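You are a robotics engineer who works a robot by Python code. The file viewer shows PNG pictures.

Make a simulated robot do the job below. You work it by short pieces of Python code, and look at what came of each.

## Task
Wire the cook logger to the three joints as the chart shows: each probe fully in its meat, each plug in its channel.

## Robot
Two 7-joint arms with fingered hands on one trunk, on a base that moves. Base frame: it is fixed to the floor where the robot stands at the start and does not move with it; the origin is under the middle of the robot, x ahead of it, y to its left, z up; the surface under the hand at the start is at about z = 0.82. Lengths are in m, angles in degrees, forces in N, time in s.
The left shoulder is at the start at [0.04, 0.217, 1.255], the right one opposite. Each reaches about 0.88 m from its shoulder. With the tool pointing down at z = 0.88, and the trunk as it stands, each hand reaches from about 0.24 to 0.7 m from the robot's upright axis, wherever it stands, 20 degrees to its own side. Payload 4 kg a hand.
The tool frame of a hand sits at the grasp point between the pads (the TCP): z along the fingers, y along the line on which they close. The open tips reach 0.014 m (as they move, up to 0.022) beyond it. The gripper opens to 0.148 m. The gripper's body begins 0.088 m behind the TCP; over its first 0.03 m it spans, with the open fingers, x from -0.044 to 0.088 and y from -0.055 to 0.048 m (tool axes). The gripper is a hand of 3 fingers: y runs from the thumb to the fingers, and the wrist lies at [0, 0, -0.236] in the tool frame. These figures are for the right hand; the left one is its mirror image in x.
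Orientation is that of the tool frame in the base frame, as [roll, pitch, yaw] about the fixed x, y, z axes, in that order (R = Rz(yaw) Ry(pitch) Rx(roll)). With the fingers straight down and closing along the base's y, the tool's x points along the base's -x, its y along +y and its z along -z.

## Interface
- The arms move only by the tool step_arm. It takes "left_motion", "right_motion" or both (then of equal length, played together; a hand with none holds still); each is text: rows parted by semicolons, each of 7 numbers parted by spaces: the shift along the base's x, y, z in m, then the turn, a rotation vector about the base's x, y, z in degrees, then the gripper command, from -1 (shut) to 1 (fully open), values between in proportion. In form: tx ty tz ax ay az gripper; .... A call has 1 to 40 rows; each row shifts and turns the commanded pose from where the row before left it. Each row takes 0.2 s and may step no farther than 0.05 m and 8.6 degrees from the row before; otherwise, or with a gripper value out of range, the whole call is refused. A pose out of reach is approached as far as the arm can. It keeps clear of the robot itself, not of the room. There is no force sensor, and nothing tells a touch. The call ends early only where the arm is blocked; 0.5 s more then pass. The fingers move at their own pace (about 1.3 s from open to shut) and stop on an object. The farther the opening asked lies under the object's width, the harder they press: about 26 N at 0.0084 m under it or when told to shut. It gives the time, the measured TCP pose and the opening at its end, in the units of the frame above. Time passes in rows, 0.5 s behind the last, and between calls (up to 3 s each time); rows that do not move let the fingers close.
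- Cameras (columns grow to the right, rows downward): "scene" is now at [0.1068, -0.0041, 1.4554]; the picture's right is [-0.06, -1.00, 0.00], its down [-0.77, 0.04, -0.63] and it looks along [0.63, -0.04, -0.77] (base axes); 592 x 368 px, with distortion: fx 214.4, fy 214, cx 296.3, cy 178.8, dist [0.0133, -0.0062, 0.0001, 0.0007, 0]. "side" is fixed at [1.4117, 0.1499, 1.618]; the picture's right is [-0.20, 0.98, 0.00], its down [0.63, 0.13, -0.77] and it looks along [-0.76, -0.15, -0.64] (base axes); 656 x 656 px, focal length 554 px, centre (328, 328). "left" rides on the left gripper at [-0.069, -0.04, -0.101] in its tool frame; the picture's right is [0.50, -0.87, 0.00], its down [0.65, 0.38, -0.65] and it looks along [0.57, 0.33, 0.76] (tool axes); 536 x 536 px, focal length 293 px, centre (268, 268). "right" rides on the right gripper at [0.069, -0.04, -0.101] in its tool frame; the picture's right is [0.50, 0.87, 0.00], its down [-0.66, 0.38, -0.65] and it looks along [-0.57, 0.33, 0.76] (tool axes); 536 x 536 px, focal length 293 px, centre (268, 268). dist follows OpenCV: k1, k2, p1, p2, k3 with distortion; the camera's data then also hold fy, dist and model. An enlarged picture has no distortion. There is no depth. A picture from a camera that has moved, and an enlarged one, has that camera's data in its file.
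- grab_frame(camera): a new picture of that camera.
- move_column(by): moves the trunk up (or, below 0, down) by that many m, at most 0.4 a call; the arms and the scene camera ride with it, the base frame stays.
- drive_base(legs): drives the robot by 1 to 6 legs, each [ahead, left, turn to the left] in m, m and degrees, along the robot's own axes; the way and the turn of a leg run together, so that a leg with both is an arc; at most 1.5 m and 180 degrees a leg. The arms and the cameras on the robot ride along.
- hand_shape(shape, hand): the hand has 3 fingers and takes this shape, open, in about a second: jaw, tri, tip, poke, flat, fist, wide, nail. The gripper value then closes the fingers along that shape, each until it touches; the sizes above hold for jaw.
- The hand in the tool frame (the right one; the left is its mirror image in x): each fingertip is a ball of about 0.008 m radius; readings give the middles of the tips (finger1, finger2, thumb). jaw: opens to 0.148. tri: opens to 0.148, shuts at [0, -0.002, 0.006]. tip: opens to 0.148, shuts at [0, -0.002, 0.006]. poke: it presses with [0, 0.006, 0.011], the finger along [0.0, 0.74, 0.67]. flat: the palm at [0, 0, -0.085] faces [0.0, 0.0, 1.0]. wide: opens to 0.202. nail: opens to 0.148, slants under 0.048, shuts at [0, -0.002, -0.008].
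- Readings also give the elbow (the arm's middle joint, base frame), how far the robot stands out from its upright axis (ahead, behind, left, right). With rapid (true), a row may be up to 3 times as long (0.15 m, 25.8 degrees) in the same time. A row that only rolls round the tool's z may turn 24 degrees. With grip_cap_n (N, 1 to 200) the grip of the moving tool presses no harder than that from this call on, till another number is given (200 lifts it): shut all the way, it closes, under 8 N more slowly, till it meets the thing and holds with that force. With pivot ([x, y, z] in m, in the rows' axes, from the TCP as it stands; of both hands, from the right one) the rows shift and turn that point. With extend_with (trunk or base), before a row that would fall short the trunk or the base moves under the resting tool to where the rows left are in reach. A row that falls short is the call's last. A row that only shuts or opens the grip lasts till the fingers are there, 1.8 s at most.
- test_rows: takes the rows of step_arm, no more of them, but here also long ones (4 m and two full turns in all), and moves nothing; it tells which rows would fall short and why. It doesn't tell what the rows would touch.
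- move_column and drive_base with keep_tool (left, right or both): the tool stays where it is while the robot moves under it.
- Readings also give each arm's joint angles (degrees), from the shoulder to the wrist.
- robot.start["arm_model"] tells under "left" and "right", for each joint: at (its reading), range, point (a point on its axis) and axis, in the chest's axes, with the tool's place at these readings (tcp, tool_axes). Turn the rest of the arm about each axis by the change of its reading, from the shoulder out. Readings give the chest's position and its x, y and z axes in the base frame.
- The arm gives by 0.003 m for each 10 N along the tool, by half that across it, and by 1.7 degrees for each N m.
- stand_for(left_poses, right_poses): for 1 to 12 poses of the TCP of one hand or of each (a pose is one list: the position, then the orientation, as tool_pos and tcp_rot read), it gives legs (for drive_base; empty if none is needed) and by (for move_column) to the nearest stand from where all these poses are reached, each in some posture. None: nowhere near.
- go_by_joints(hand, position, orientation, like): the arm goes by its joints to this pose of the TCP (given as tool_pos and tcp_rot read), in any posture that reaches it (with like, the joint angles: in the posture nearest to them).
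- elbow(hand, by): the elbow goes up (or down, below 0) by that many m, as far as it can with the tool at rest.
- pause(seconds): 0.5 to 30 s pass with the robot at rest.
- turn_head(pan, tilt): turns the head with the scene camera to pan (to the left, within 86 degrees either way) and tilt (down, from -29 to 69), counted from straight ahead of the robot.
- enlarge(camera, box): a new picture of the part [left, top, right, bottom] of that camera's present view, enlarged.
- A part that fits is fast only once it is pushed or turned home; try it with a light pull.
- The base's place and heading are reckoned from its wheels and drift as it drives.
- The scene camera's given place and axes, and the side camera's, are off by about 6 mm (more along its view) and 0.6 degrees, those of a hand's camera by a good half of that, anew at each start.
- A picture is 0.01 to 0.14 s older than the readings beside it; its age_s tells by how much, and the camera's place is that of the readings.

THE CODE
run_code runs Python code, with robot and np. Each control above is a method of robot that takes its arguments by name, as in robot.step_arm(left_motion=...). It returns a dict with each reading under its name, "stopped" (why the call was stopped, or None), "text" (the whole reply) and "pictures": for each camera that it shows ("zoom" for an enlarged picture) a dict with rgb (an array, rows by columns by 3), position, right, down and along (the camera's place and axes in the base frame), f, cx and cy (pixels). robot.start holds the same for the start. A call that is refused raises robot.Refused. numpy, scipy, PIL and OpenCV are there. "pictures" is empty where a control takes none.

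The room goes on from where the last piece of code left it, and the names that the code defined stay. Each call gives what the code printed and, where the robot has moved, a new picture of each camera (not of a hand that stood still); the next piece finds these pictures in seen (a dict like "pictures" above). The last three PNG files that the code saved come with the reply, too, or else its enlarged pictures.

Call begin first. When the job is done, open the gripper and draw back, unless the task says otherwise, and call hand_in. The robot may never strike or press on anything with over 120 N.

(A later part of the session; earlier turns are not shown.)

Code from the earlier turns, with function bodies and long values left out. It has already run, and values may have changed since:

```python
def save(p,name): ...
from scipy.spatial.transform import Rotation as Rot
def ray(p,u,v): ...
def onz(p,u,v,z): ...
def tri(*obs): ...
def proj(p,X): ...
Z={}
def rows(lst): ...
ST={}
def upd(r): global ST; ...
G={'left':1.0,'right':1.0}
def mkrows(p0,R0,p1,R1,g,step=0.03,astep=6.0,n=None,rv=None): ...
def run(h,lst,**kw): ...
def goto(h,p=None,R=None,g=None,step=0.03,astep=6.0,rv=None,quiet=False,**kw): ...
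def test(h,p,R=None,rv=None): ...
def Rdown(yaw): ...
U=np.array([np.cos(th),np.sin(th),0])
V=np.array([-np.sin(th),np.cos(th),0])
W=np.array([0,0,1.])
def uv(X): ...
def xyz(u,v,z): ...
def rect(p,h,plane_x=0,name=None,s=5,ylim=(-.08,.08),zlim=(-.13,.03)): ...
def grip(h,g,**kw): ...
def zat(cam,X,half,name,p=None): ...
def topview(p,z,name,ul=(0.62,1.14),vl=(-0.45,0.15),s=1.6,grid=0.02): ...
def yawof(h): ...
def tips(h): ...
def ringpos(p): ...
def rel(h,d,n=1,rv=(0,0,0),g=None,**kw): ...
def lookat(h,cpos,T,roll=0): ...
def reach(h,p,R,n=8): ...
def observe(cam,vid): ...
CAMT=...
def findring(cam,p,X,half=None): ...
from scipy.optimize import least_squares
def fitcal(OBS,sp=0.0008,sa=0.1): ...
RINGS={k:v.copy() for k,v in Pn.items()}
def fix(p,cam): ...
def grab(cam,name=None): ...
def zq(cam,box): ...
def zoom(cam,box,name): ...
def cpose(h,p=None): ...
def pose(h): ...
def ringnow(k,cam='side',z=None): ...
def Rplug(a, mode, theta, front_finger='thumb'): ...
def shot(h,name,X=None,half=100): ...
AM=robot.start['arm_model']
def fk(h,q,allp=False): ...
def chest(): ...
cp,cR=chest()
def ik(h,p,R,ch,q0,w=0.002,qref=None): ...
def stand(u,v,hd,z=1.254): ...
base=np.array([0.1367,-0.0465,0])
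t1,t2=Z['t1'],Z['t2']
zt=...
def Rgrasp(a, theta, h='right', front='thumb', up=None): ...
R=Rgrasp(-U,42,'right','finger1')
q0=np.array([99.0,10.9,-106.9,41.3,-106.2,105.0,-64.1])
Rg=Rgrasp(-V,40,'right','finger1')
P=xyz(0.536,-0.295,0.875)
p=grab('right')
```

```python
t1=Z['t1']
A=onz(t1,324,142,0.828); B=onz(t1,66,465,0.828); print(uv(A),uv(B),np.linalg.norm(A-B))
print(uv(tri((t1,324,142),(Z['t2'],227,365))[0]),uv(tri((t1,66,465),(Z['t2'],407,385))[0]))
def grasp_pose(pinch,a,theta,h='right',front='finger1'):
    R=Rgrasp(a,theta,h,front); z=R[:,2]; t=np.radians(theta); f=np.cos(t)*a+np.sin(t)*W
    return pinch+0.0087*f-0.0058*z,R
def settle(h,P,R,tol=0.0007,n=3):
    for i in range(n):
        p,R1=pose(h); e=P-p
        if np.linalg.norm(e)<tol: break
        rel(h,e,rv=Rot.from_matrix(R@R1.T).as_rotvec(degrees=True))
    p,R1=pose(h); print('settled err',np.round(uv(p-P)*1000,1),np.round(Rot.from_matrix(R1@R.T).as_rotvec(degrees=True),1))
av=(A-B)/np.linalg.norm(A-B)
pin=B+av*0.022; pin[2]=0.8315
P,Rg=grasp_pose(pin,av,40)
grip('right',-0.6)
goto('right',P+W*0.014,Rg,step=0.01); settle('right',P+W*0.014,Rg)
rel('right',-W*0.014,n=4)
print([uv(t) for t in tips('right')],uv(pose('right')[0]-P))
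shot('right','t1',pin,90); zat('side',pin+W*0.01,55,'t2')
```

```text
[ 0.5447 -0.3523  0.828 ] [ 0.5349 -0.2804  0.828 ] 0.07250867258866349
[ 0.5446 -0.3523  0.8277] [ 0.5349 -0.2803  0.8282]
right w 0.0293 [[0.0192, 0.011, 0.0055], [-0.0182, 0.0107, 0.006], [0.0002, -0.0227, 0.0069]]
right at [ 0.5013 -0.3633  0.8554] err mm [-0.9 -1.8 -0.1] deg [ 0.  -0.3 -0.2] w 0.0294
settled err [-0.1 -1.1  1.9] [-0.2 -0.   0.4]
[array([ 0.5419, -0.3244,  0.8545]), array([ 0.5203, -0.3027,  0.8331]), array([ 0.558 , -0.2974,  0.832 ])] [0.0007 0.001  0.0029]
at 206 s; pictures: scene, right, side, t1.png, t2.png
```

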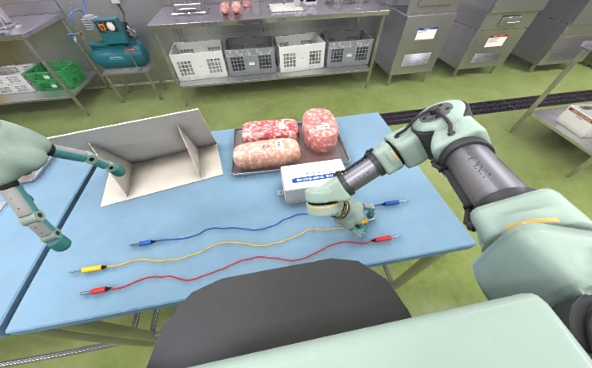

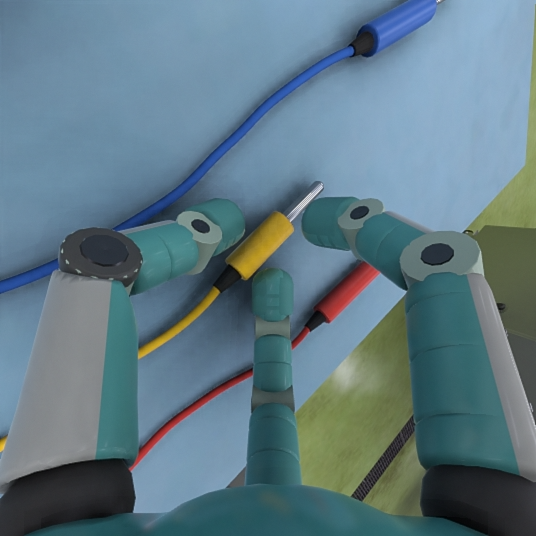

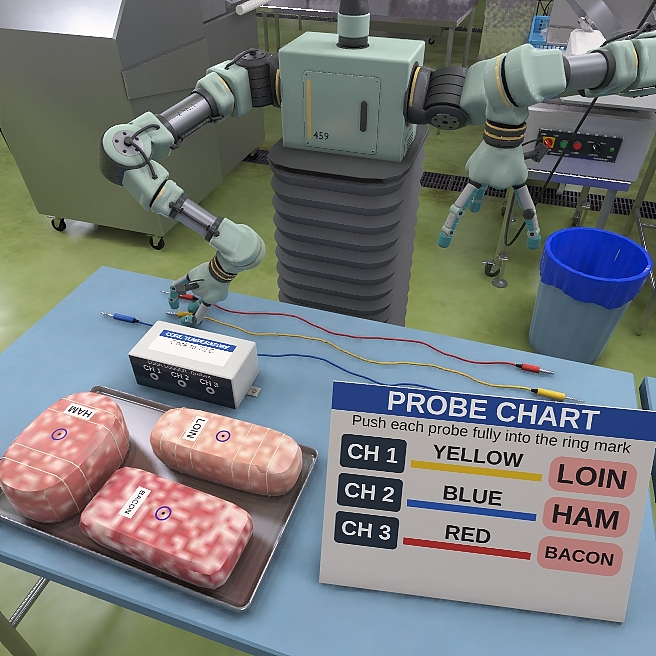

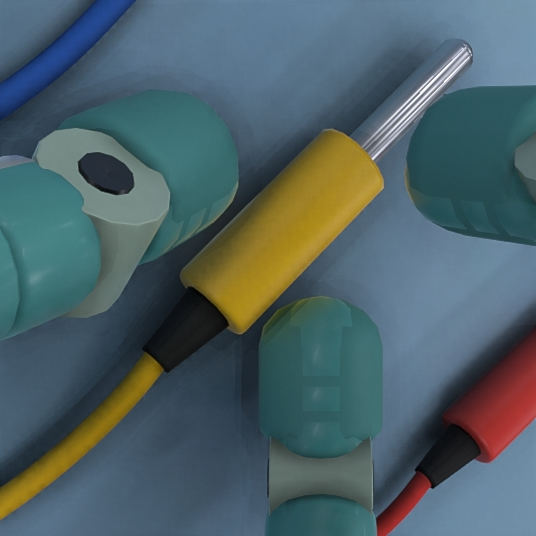

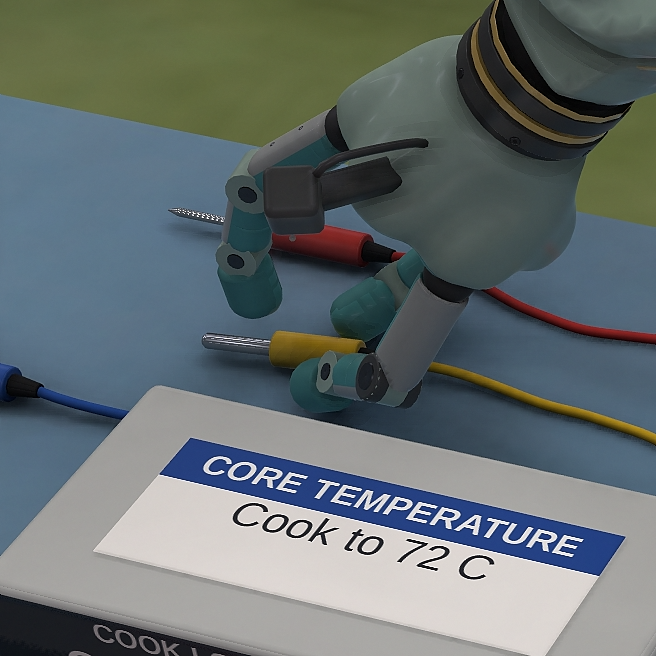

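```python
for i in range(4):
    rel('right',-W*0.0015)
    t=tips('right'); print(uv(pose('right')[0]-P),ST['right_tool_pos'][2],t[1:,2],ST['right_fingertips'][1:])
```

```text
[ 0.0001  0.0003 -0.0001] 0.844 [0.8301 0.829 ] [[-0.0182, 0.0107, 0.006], [0.0002, -0.0227, 0.0069]]
[-0.0007  0.0006 -0.0017] 0.8415 [0.8285 0.8274] [[-0.0182, 0.0107, 0.006], [0.0002, -0.0227, 0.0069]]
[ 0.0011  0.0006 -0.0023] 0.8412 [0.8278 0.8285] [[-0.0182, 0.0107, 0.006], [0.0, -0.0217, 0.005]]
[ 0.001   0.0004 -0.0026] 0.8409 [0.8275 0.8283] [[-0.0182, 0.0107, 0.006], [0.0, -0.0217, 0.005]]
at 208 s; pictures: scene, right, side
```

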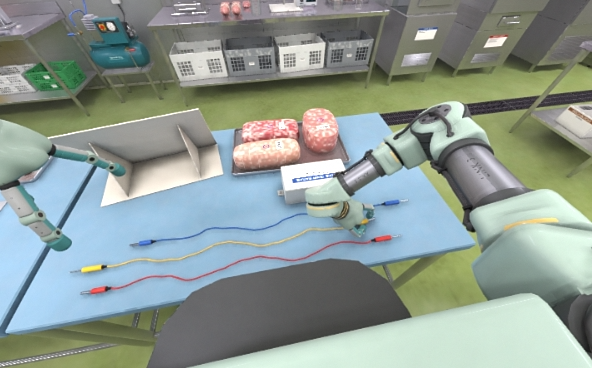

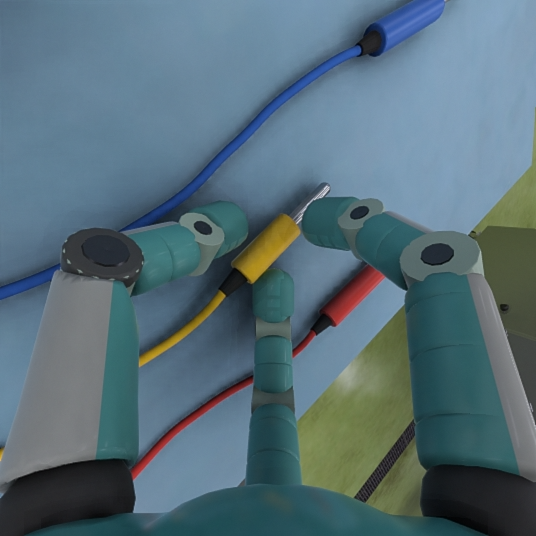

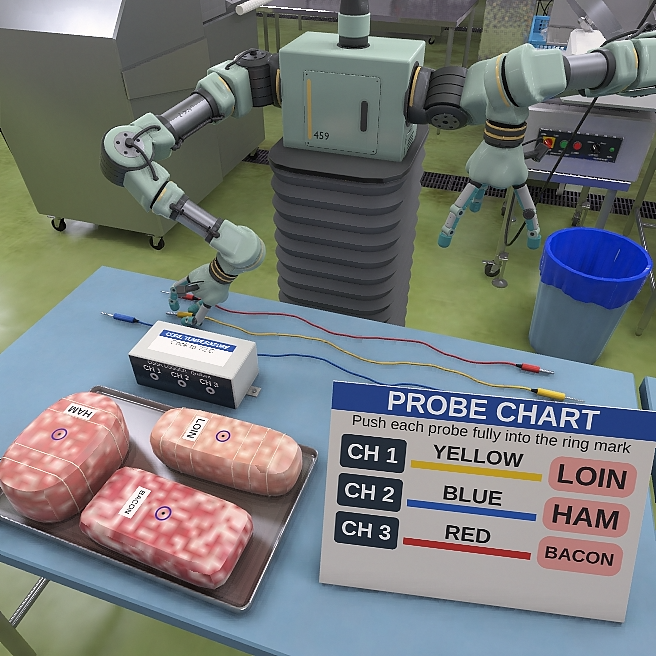

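```python
grip('right',-0.70); print(uv(pose('right')[0]-P))
grip('right',-0.77); shot('right','t1',pin,90)
grip('right',-0.86); shot('right','t2',pin,90)
print(uv(pose('right')[0]-P),[uv(t) for t in tips('right')])
zat('side',pin+W*0.01,55,'t3')
```

```text
right w 0.0215 [[0.0169, 0.0098, 0.0054], [-0.0163, 0.0095, 0.0063], [-0.0001, -0.0167, 0.005]]
[-0.0013 -0.0007 -0.0015]
right w 0.0162 [[0.0087, 0.0057, 0.0031], [-0.0092, 0.0078, 0.0038], [0.0, -0.0148, 0.005]]
right w 0.016 [[0.0049, 0.0031, 0.0014], [-0.0092, 0.0069, 0.0044], [-0.0004, -0.0132, 0.0036]]
[ 0.0001  0.0001 -0.0032] [array([ 0.5388, -0.3104,  0.841 ]), array([ 0.5279, -0.3059,  0.832 ]), array([ 0.5492, -0.3006,  0.8311])]
at 211 s; pictures: scene, right, side, t1.png, t2.png, t3.png
```

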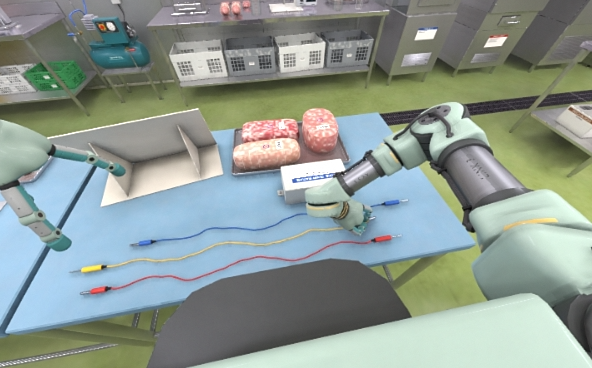

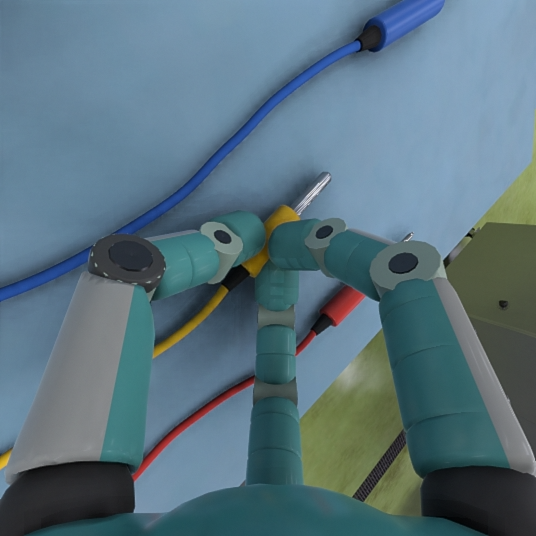

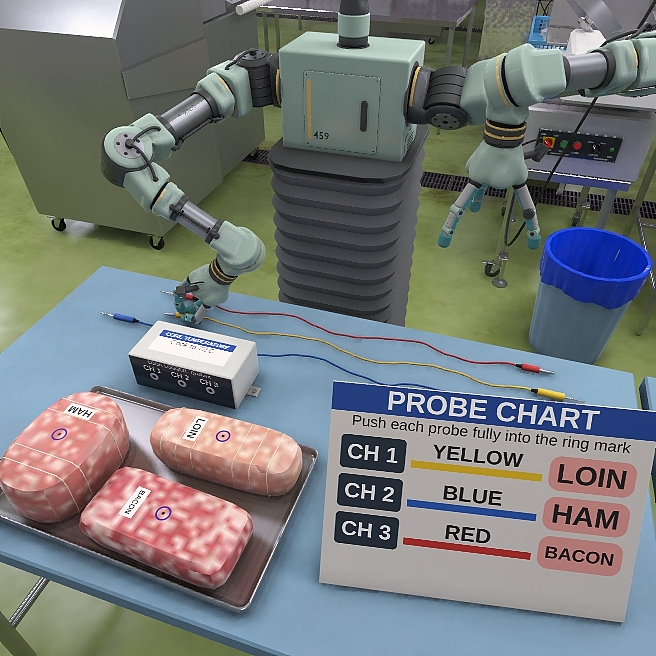

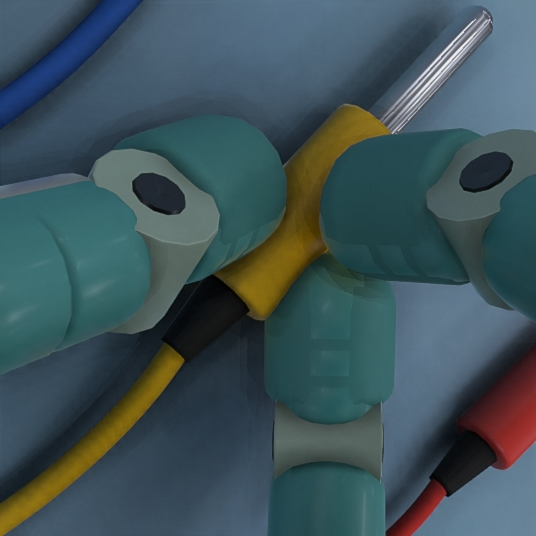

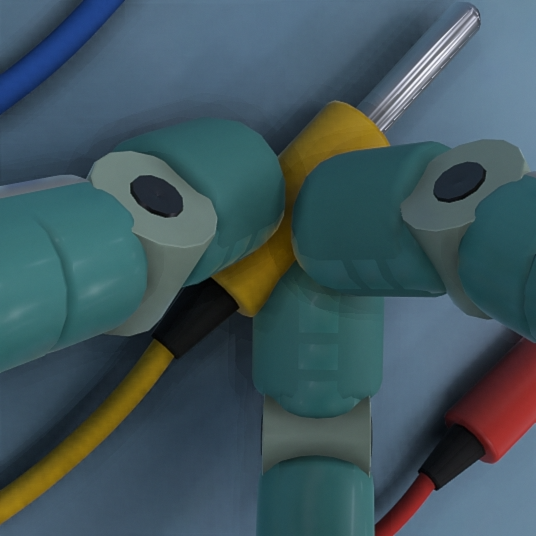

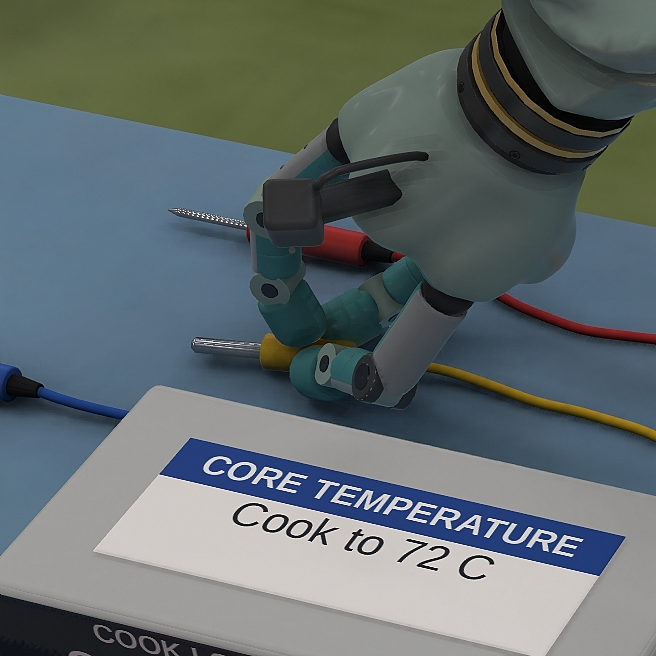

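```python
rel('right',W*0.016,n=3); rel('right',W*0.04,n=3)
print(ST['right_width'],ST['right_fingertips'])
t,R=pose('right')
shot('right','t1',t+av*0.015-W*0.01,110); zat('side',t,55,'t2')
```

```text
0.0134 [[0.0066, 0.0024, 0.0018], [-0.0121, 0.0062, 0.005], [0.0002, -0.0123, 0.005]]
at 213 s; pictures: scene, right, side, t1.png, t2.png
```

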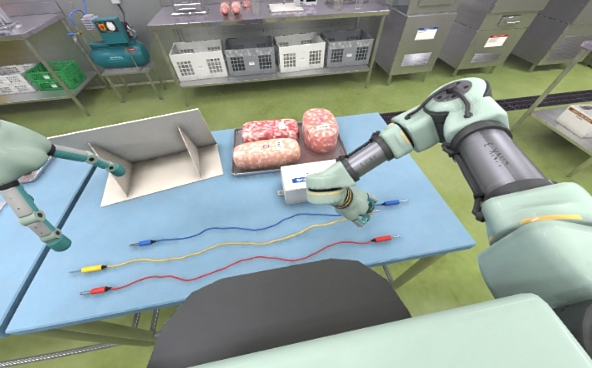

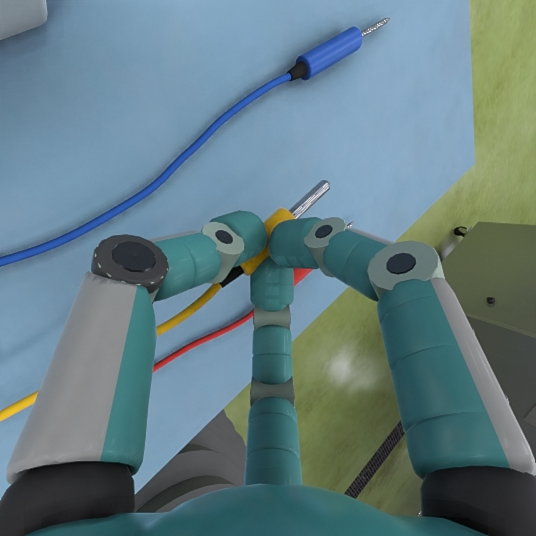

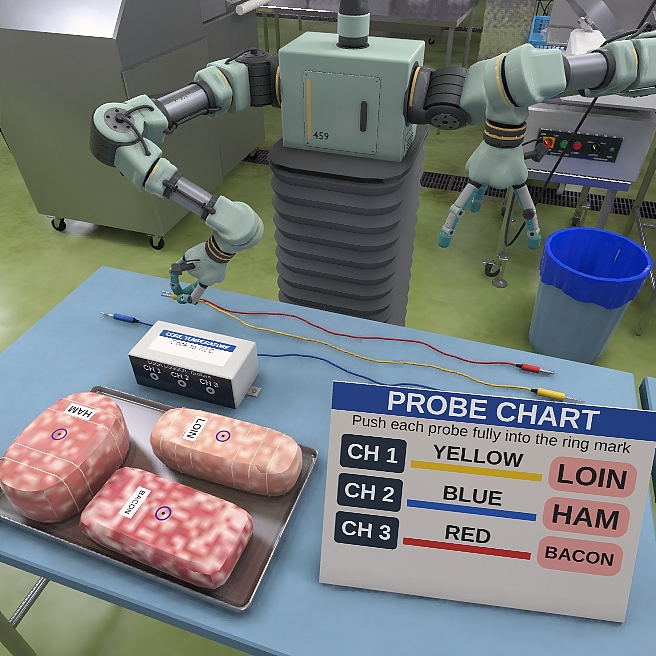

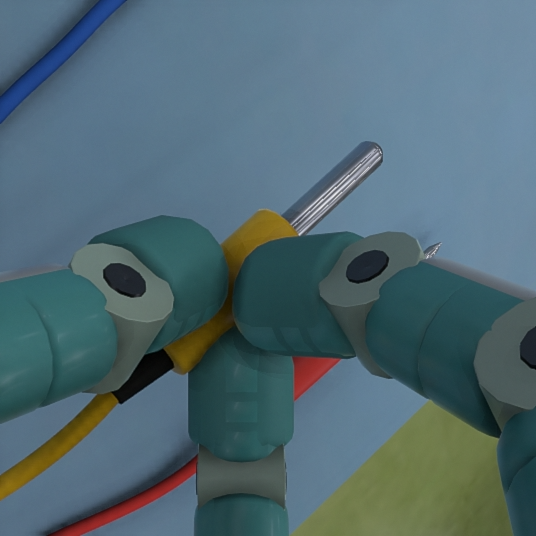

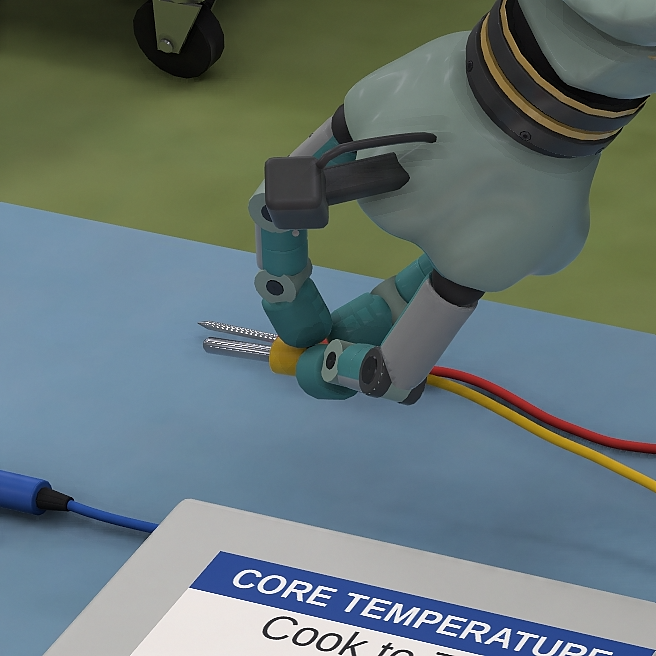

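```python
def linedir(*obs):
    ns=[]
    for p,a_,b_ in obs:
        n=np.cross(ray(p,*a_)[1],ray(p,*b_)[1]); ns.append(n/np.linalg.norm(n))
    d=np.linalg.svd(np.array(ns))[2][-1]
    p,a_,b_=obs[0]
    if d@(ray(p,*b_)[1]-ray(p,*a_)[1])<0: d=-d
    return d
t1,t2=Z['t1'],Z['t2']
X,e=tri((t1,371,153),(t2,209,344)); d=linedir((t1,(116,398),(371,153)),(t2,(270,354),(209,344)))
t,R=cpose('right',t1); print(uv(X),e,uv(d),'tool',R.T@(X-t),R.T@d, np.degrees(np.arcsin((R.T@d)[2])))
for tp in tips('right'):
    w=tp-X; print('along',w@d,'dist',np.linalg.norm(w-d*(w@d)),uv(w-d*(w@d)))
old=t1['rgb'].copy()
upd(robot.pause(seconds=10))
shot('right','t1',t+av*0.015-W*0.01,110)
print(ST['right_fingertips'])
```

```text
[ 0.5438 -0.3546  0.8792] [0.0001, 0.0001] [ 0.1374 -0.9884  0.0642] tool [0.0252 0.0158 0.043 ] [0.6992 0.3995 0.593 ] 36.36722861755329
along -0.04283122356150141 dist 0.019795141752111854 [0.0022 0.0016 0.0196]
along -0.052489936894250494 dist 0.013286678068736596 [-0.0101 -0.0009  0.0085]
along -0.051280675609974506 dist 0.015277948299327113 [0.0118 0.0023 0.0094]
[[0.0115, 0.0068, 0.0065], [-0.0112, 0.0058, 0.0059], [0.0001, -0.0128, 0.0064]]
at 223 s; pictures: scene, side, t1.png
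```

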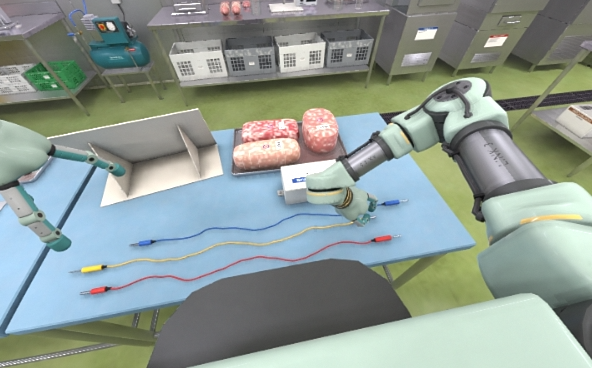

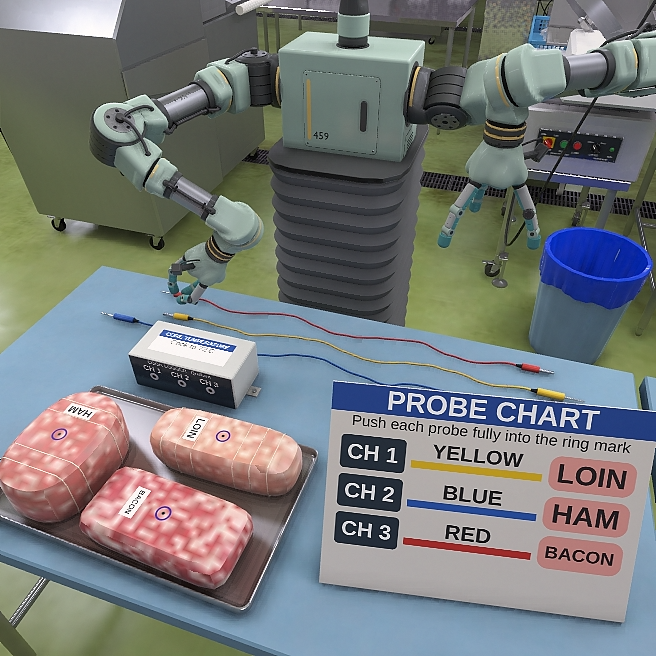

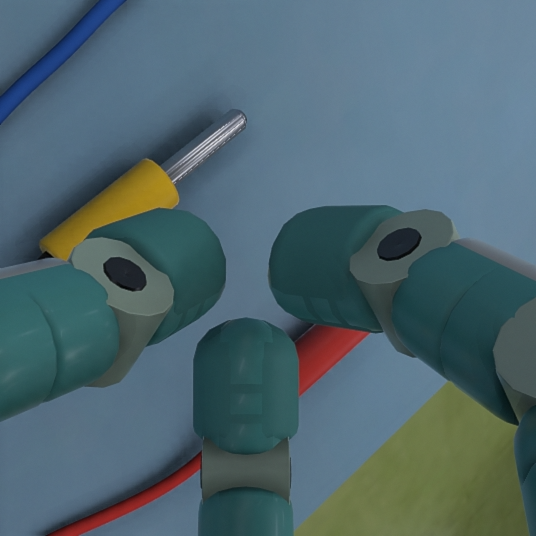

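```python
def Rjaw(a,h='right',S='thumb',tilt=0,roll=0):
    # plug along a, camera behind; S = the finger that stands alone
    up=W-a*(a@W); up/=np.linalg.norm(up); z=-up
    sg=1 if h=='right' else -1
    x=-a*sg; R=np.array([x,np.cross(z,x),z]).T
    if S=='finger1': R=R@Rot.from_euler('z',60*sg,degrees=True).as_matrix()
    return R
R=Rjaw(-V); print(uv(R@CAMT['right'][0]),uv(R[:,1])); R2=Rjaw(-V,S='finger1'); print(uv(R2@CAMT['right'][0]),uv(R2@np.array([0.866,0.5,0])))
rel('right',W*0.03,n=2)
upd(robot.hand_shape(shape='jaw',hand='right')); G['right']=1.0
grip('right',-0.5)
P=xyz(0.54,-0.295,0.885)
print(reach('right',P,R))
goto('right',xyz(0.54,-0.295,0.92),Rgrasp(-V,0,'right','finger1'),quiet=True)
goto('right',P,R); print(ST['right_joint angles'])
p=grab('right'); zat('right',xyz(0.54,-0.32,0.828),80,'t1',p)
zat('side',xyz(0.54,-0.31,0.84),55,'t2')
```

```text
[-0.04    0.069   0.1005] [ 1. -0.  0.]
[0.0398 0.0691 0.1005] [ 1. -0.  0.]
right w 0.0369 [[0.0213, 0.013, 0.005], [-0.0223, 0.0129, 0.0047], [0.0003, -0.0254, 0.0063]]
(True, 'every row is in reach\nright fingertips at the last pose, as now bent (base frame): [[0.519, -0.33, 0.88], [0.515, -0.374, 0.88], [0.478, -0.348, 0.879]]')
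right at [ 0.5071 -0.3511  0.8862] err mm [2.1 0.5 1.2] deg [-0.1  0.3  0. ] w 0.0372
[95.8, 49.8, -125.2, 119.7, -123.1, 72.7, -128.6]
at 235 s; pictures: scene, right, side, t1.png, t2.png
```

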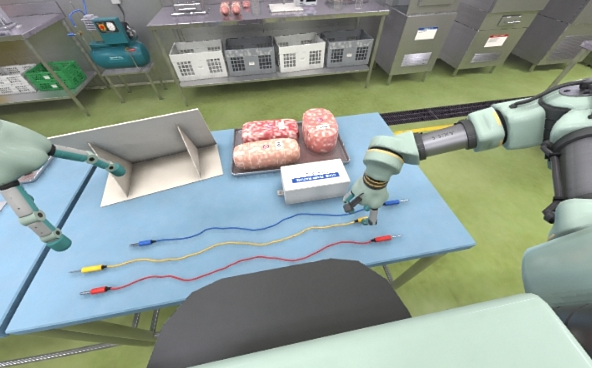

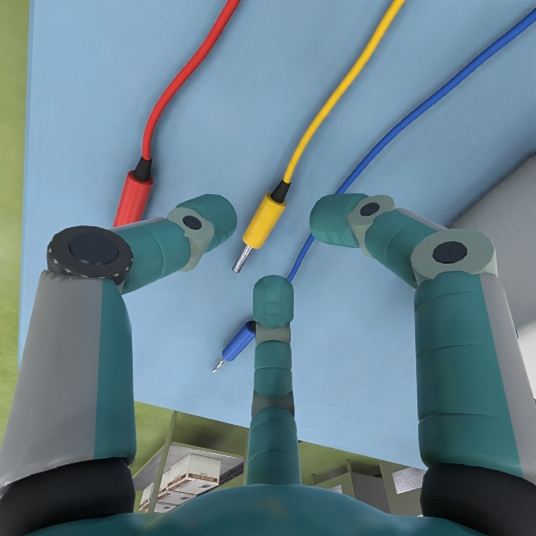

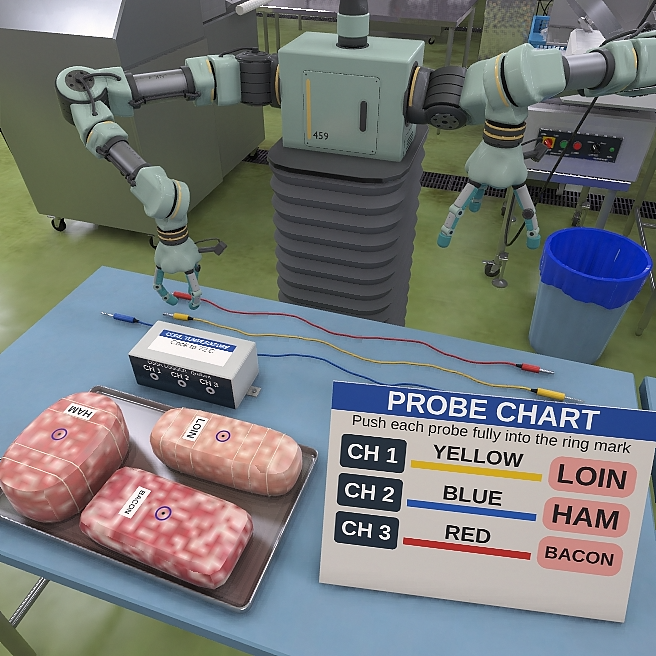

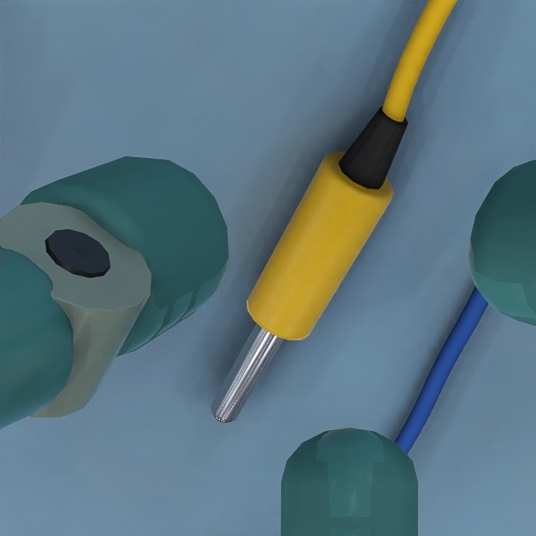

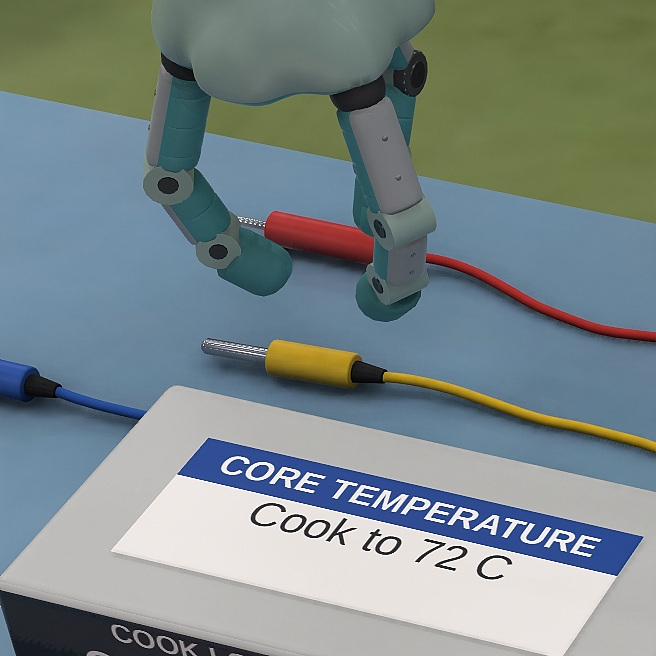

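```python
t1=Z['t1']
A=onz(t1,224,411,0.8275); B=onz(t1,395,114,0.8275); print(uv(A),uv(B),np.linalg.norm(A-B))
av=(A-B)/np.linalg.norm(A-B)
Rg=Rjaw(av); pin=B+av*0.0245; P=pin+Rg[:,1]*0.0045; P[2]=0.8335
grip('right',-0.52)
goto('right',P+W*0.016,Rg,step=0.015); settle('right',P+W*0.016,Rg,tol=0.001,n=2)
rel('right',-W*0.014,n=4)
for i in range(4):
    e=uv(pose('right')[0]-P); print(e,tips('right')[:,2])
    if e[2]<0.0005: break
    rel('right',-W*0.0012)
shot('right','t1',pin,90)
grip('right',-0.9)
shot('right','t2',pin,90); zat('side',pin+W*0.01,55,'t3')
print([uv(t) for t in tips('right')])
```

```text
[ 0.5487 -0.357   0.8275] [ 0.5442 -0.2831  0.8275] 0.07410222570209818
right w 0.0363 [[0.0233, 0.0132, 0.0064], [-0.0223, 0.0129, 0.0047], [0.0003, -0.0254, 0.0063]]
right at [ 0.5136 -0.3638  0.8477] err mm [-0.2  1.  -1.8] deg [ 0.  -0.4 -0.1] w 0.0363
settled err [-1.   0.9  0. ] [ 0.1 -0.2  0.4]
[-0.001  -0.0016  0.0015] [0.8286 0.8303 0.8286]
[-0.0024  0.0011  0.0015] [0.8287 0.8304 0.8287]
[-0.0024  0.0011  0.0015] [0.8287 0.8303 0.8287]
[-0.0024  0.0011  0.0013] [0.8284 0.83   0.8284]
right w 0.0188 [[0.0093, 0.0074, 0.003], [-0.004, 0.0066, 0.0014], [-0.0003, -0.0151, 0.0051]]
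[array([ 0.5548, -0.2976,  0.8308]), array([ 0.5549, -0.3109,  0.8324]), array([ 0.533 , -0.3086,  0.8287])]
at 243 s; pictures: scene, right, side, t1.png, t2.png, t3.png
```

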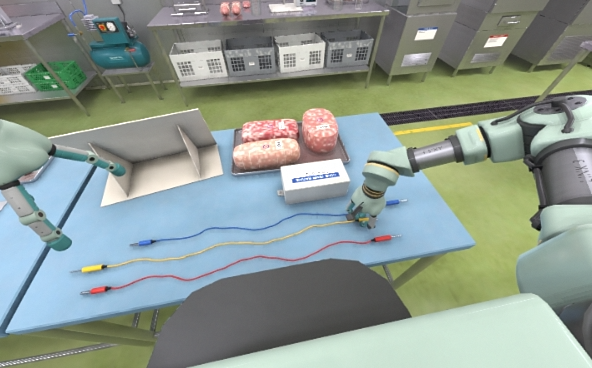

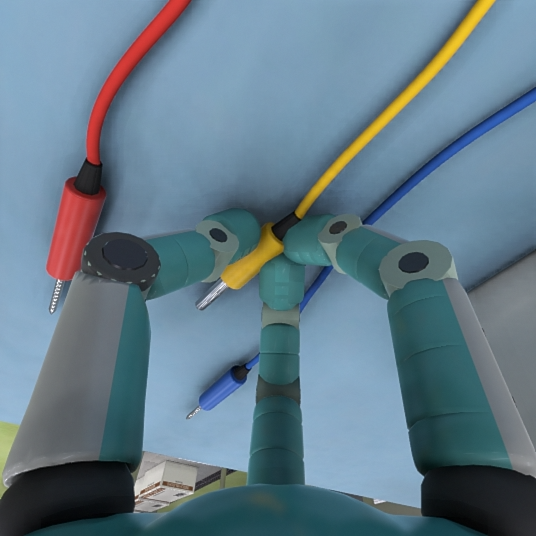

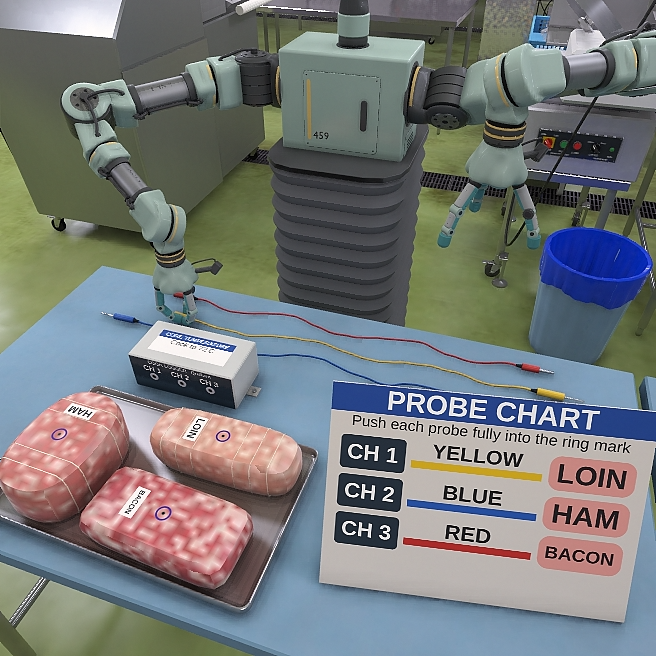

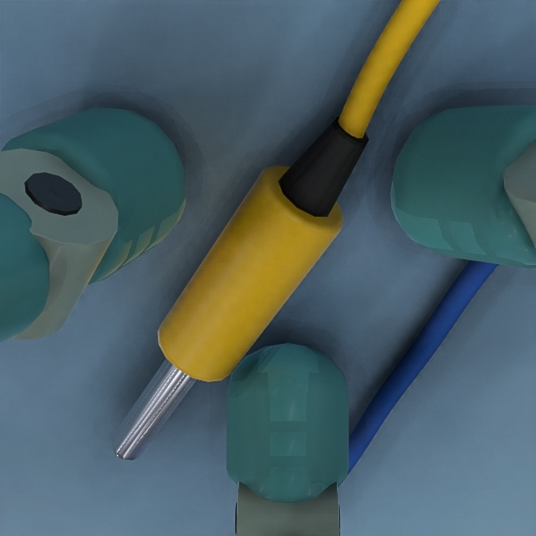

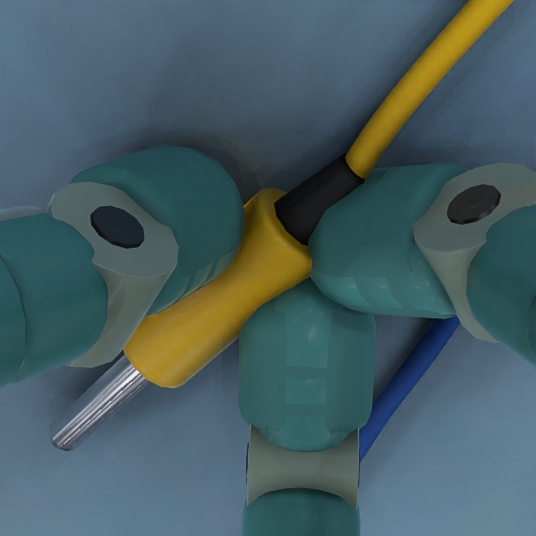

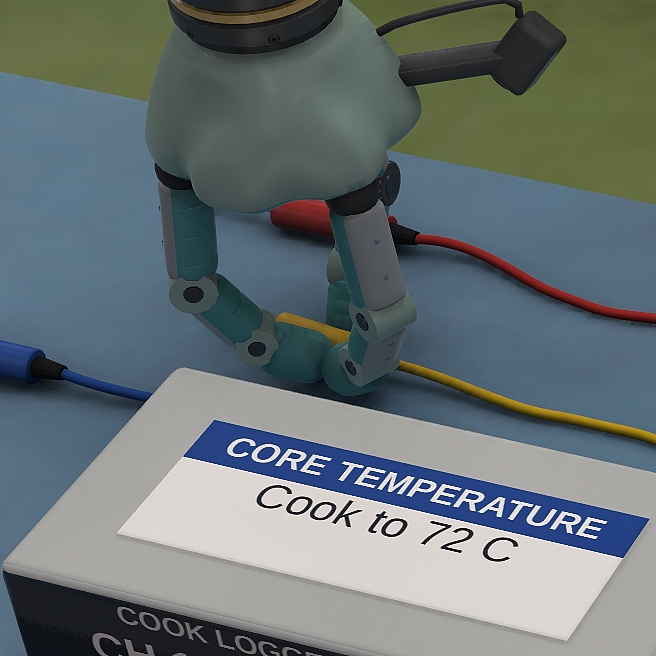

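```python
rel('right',W*0.02,n=4)
print(ST['right_width'],ST['right_fingertips'])
t,R=pose('right')
shot('right','t1',t+av*0.015-W*0.006,100)
upd(robot.pause(seconds=10)); print(ST['right_width'],ST['right_fingertips'])
shot('right','t2',t+av*0.015-W*0.006,100)
zat('side',t,55,'t3')
```

```text
0.0174 [[0.0076, 0.0051, 0.0031], [-0.0059, 0.0062, 0.0029], [-0.0003, -0.0151, 0.0051]]
0.0183 [[0.007, 0.0062, 0.0036], [-0.0072, 0.0068, 0.0031], [0.0002, -0.0142, 0.0039]]
at 255 s; pictures: scene, right, side, t1.png, t2.png, t3.png
```

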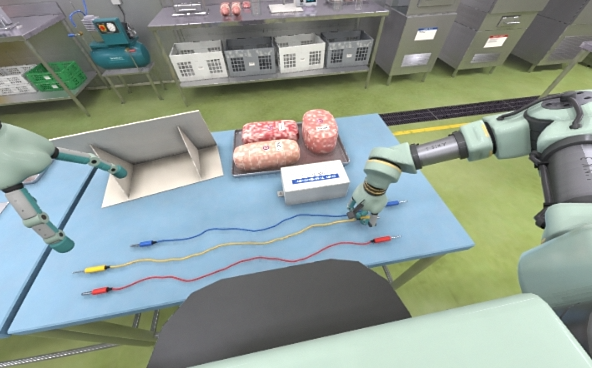

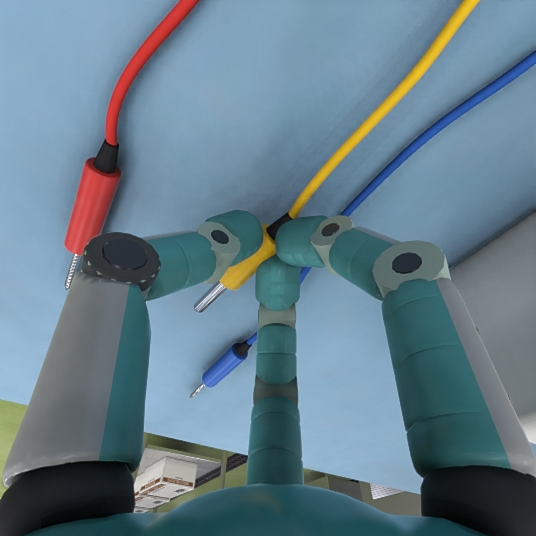

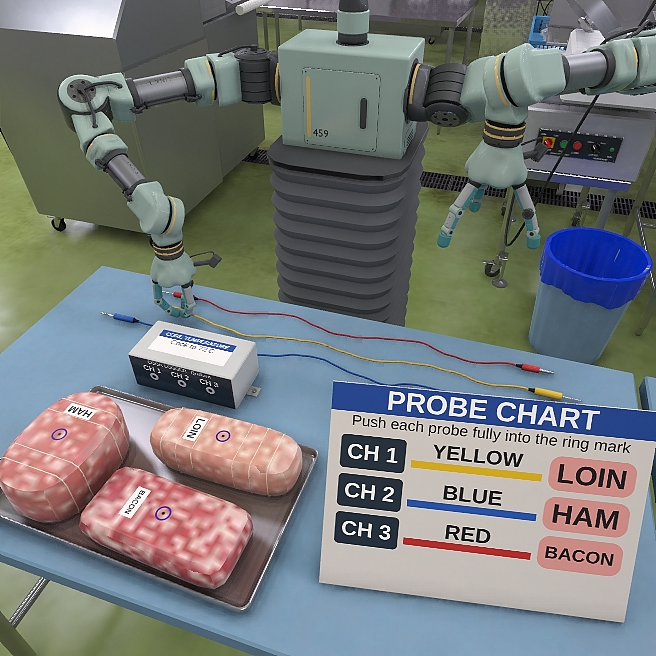

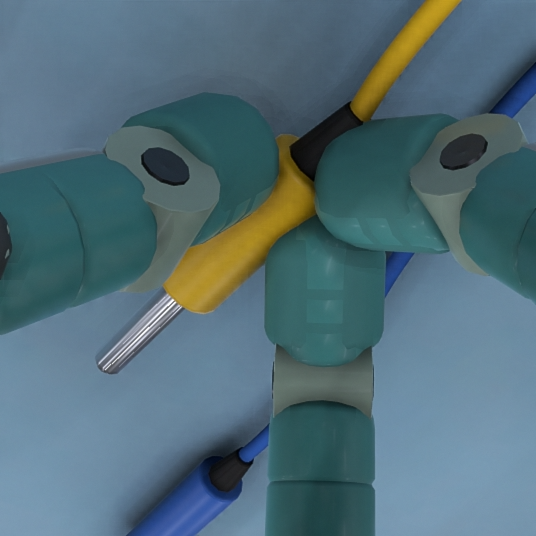

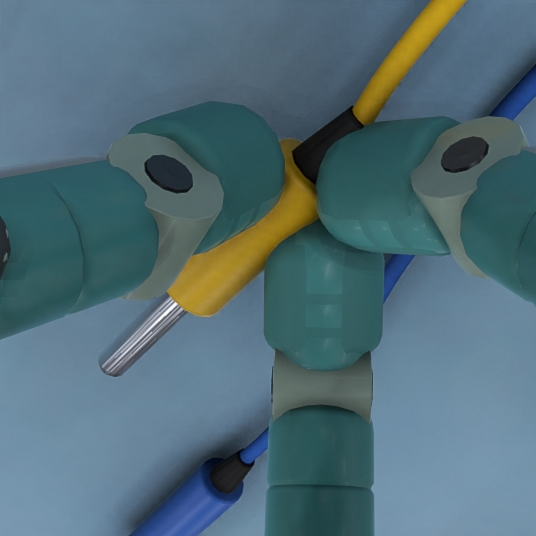

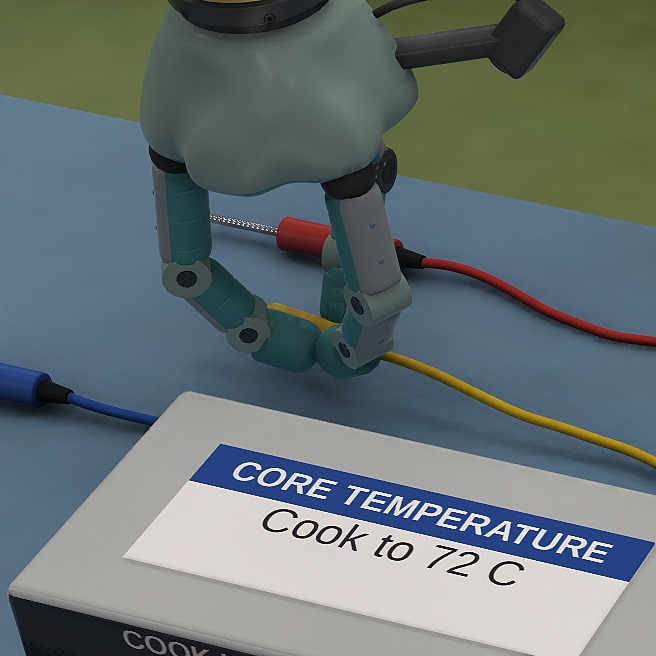

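```python
upd(robot.pause(seconds=25)); print(ST['right_width'],ST['right_fingertips'])
shot('right','t1',t+av*0.015-W*0.006,100)
zat('scene',t+av*0.02,50,'t2')
```

```text
0.0181 [[0.007, 0.0062, 0.0036], [-0.0072, 0.0068, 0.0031], [0.0006, -0.0142, 0.003]]
at 280 s; pictures: scene, side, t1.png, t2.png
```

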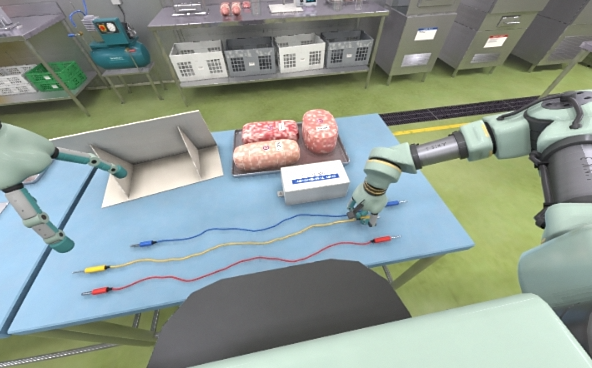

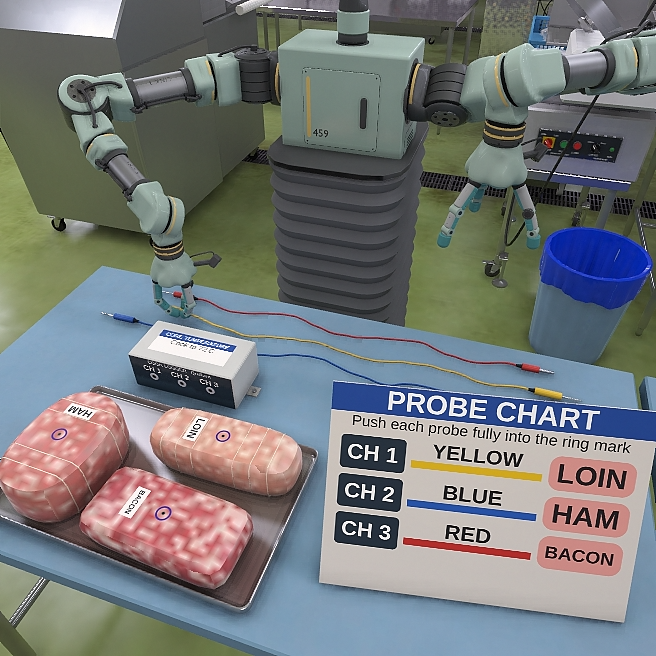

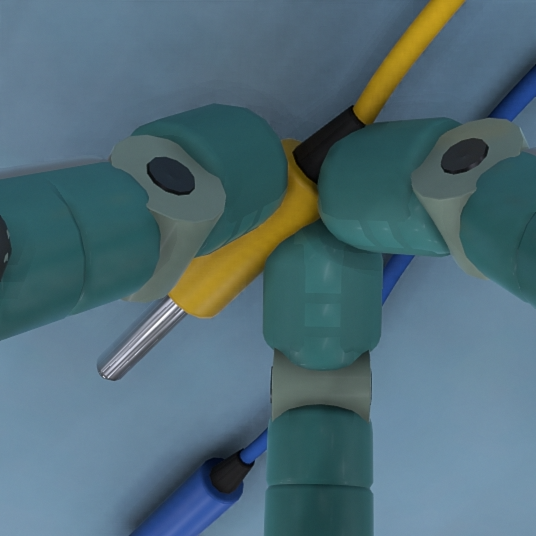

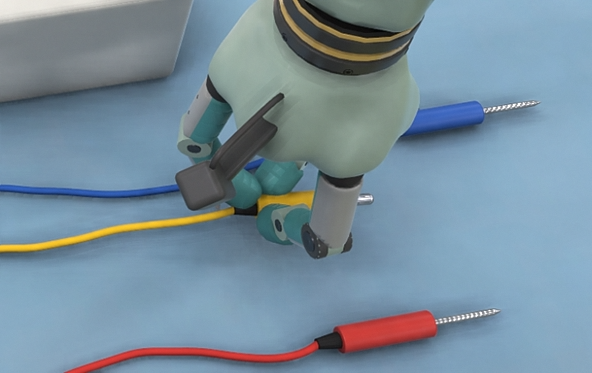

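```python
t1,t2=Z['t1'],Z['t2']
X,e=tri((t1,110,368),(t2,368,199)); Bk,e2=tri((t1,358,116),(t2,234,211))
d=(X-Bk)/np.linalg.norm(X-Bk); print(np.linalg.norm(X-Bk),e,e2)
t,R=cpose('right',t1); print(uv(X),uv(d),'tool',R.T@(X-t),R.T@d)
for tp in tips('right'):
    w=tp-X; print('along',w@d,'dist',np.linalg.norm(w-d*(w@d)),uv(w-d*(w@d)))
def hand_pts(h='right',ft=None):
    # capsule model of the fingers and palm in the tool frame: list of (point, radius)
    ft=np.array(ST[h+'_fingertips'] if ft is None else ft); out=[]
    for tp,az in zip(ft,[30,150,270] if h=='right' else [150,30,270]):
        e=np.array([np.cos(np.radians(az)),np.sin(np.radians(az)),0]); r=tp@e; lat=tp-e*r-np.array([0,0,tp[2]])
        dz=0.005-tp[2]
        dip=e*(r+0.0115+dz*0.8)+lat*0.8+np.array([0,0,tp[2]-0.022+dz*0.3]); pip=e*(0.050+(r-0.0176)*0.85+dz*1.0)+lat*0.5+np.array([0,0,-0.043]); bs=e*0.039+np.array([0,0,-0.091])
        for A_,B_ in [(tp,dip),(dip,pip),(pip,bs)]:
            for s in np.linspace(0,1,8): out.append((A_+(B_-A_)*s,0.0105))
    out+= [(np.array([0,0,-0.105]),0.045),(np.array([0,0,-0.15]),0.036),(np.array([0,0,-0.2]),0.045),(CAMT[h][0],0.018)]
    return out
def logger_gap(P,R,pts):
    lo=np.array([0.655,-0.295,0.8]);hi=np.array([0.761,-0.079,0.904])
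    return min(np.linalg.norm(np.maximum(0,np.maximum(lo-uv(P+R@p),uv(P+R@p)-hi)))-r for p,r in pts)
SOCK={1:xyz(0.7611,-0.2467,0.8606),2:xyz(0.7611,-0.1869,0.8605),3:xyz(0.7611,-0.1271,0.8603)}
def align(dt,target,roll=0,upt=np.array([0,0,-1.]),upw=W):
    # tool rotation that takes dt (tool) to target, with tool -z as near to upw as can be, then rolled about target
    def fr(a,u):
        u=u-a*(a@u); u/=np.linalg.norm(u); return np.array([a,u,np.cross(a,u)]).T
    return Rot.from_rotvec(target*np.radians(roll)).as_matrix()@fr(target,upw)@fr(dt,upt).T
Xt=R.T@(X-t)+R.T@d*0.003; dt=R.T@d; pts=hand_pts()
for roll in [-30,-15,0,15,30]:
    Ri=align(dt,-U,roll)
    print(roll,[round(logger_gap(SOCK[1]-U*dep-Ri@Xt,Ri,pts)*1000,1) for dep in (0,0.01,0.015,0.02,0.025,0.028)])
```

```text
0.07467286279209057 [0.0005, 0.0005] [0.0007, 0.0007]
[ 0.5392 -0.3648  0.8423] [-0.0841 -0.9964 -0.0046] tool [-0.0562 -0.0134  0.0079] [-0.9889 -0.1488  0.0026]
along -0.06546109625846001 dist 0.010828662415118043 [ 0.01   -0.0009  0.0042]
along -0.05150993595362268 dist 0.013545123672729214 [ 0.0126 -0.0011  0.0047]
along -0.05609762069709882 dist 0.010385867856377946 [-0.0092  0.0008  0.0048]
-30 [np.float64(16.6), np.float64(7.0), np.float64(2.5), np.float64(-1.5), np.float64(-5.6), np.float64(-7.3)]
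-15 [np.float64(15.8), np.float64(5.8), np.float64(0.8), np.float64(-4.2), np.float64(-9.2), np.float64(-10.5)]
0 [np.float64(16.8), np.float64(7.4), np.float64(3.0), np.float64(-0.8), np.float64(-5.0), np.float64(-7.1)]
15 [np.float64(19.5), np.float64(11.1), np.float64(6.9), np.float64(2.7), np.float64(-1.2), np.float64(-3.9)]
30 [np.float64(21.1), np.float64(12.7), np.float64(8.5), np.float64(4.4), np.float64(0.0), np.float64(-2.4)]
at 280 s; pictures: none, as the robot has not moved
```

```python
rel('right',-W*0.015,n=4); print(tips('right')[:,2])
grip('right',-0.5)
rel('right',W*0.1,n=5)
def line3(o1,o2):
    (p,a_,b_),(q,c_,d_)=o1,o2
    oq,r1=ray(q,*c_); n=np.cross(r1,ray(q,*d_)[1])
    out=[]
    for px in (a_,b_):
        o,d=ray(p,*px); out.append(o+d*((oq-o)@n)/(d@n))
    return out
l1z=fix(Z['l1z'],'left'); l2z=fix(Z['l2z'],'left')
print('rim',[uv(x) for x in line3((l2z,(255,0),(180,390)),(l1z,(93,0),(80,230)))])
print('foot',[uv(x) for x in line3((l2z,(281,0),(200,380)),(l1z,(142,0),(119,235)))])
for k in RINGS: print(k,uv(ringnow(k)),uv(ringnow(k)-RINGS[k]))
RING0={k:v.copy() for k,v in RINGS.items()}; RING0['loin']=RING0['loin']-U*0.0027
```

```text
[0.8333 0.8338 0.8339]
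right w 0.0366 [[0.0232, 0.0127, 0.0057], [-0.0223, 0.0133, 0.0067], [-0.0008, -0.0258, 0.0058]]
rim [array([ 0.7956, -0.0379,  0.8416]), array([0.7961, 0.0784, 0.841 ])]
foot [array([ 0.7943, -0.039 ,  0.828 ]), array([0.7944, 0.0802, 0.8284])]
loin [ 0.8782 -0.0381  0.8984] [0.013  0.0006 0.    ]
ham [ 0.9725 -0.2741  0.9234] [ 0.0062 -0.0022  0.    ]
bacon [ 1.0246 -0.0657  0.8818] [ 0.0126 -0.0036  0.    ]
at 284 s; pictures: scene, right, side, 514_zoom.png, 515_zoom.png, 516_zoom.png
```

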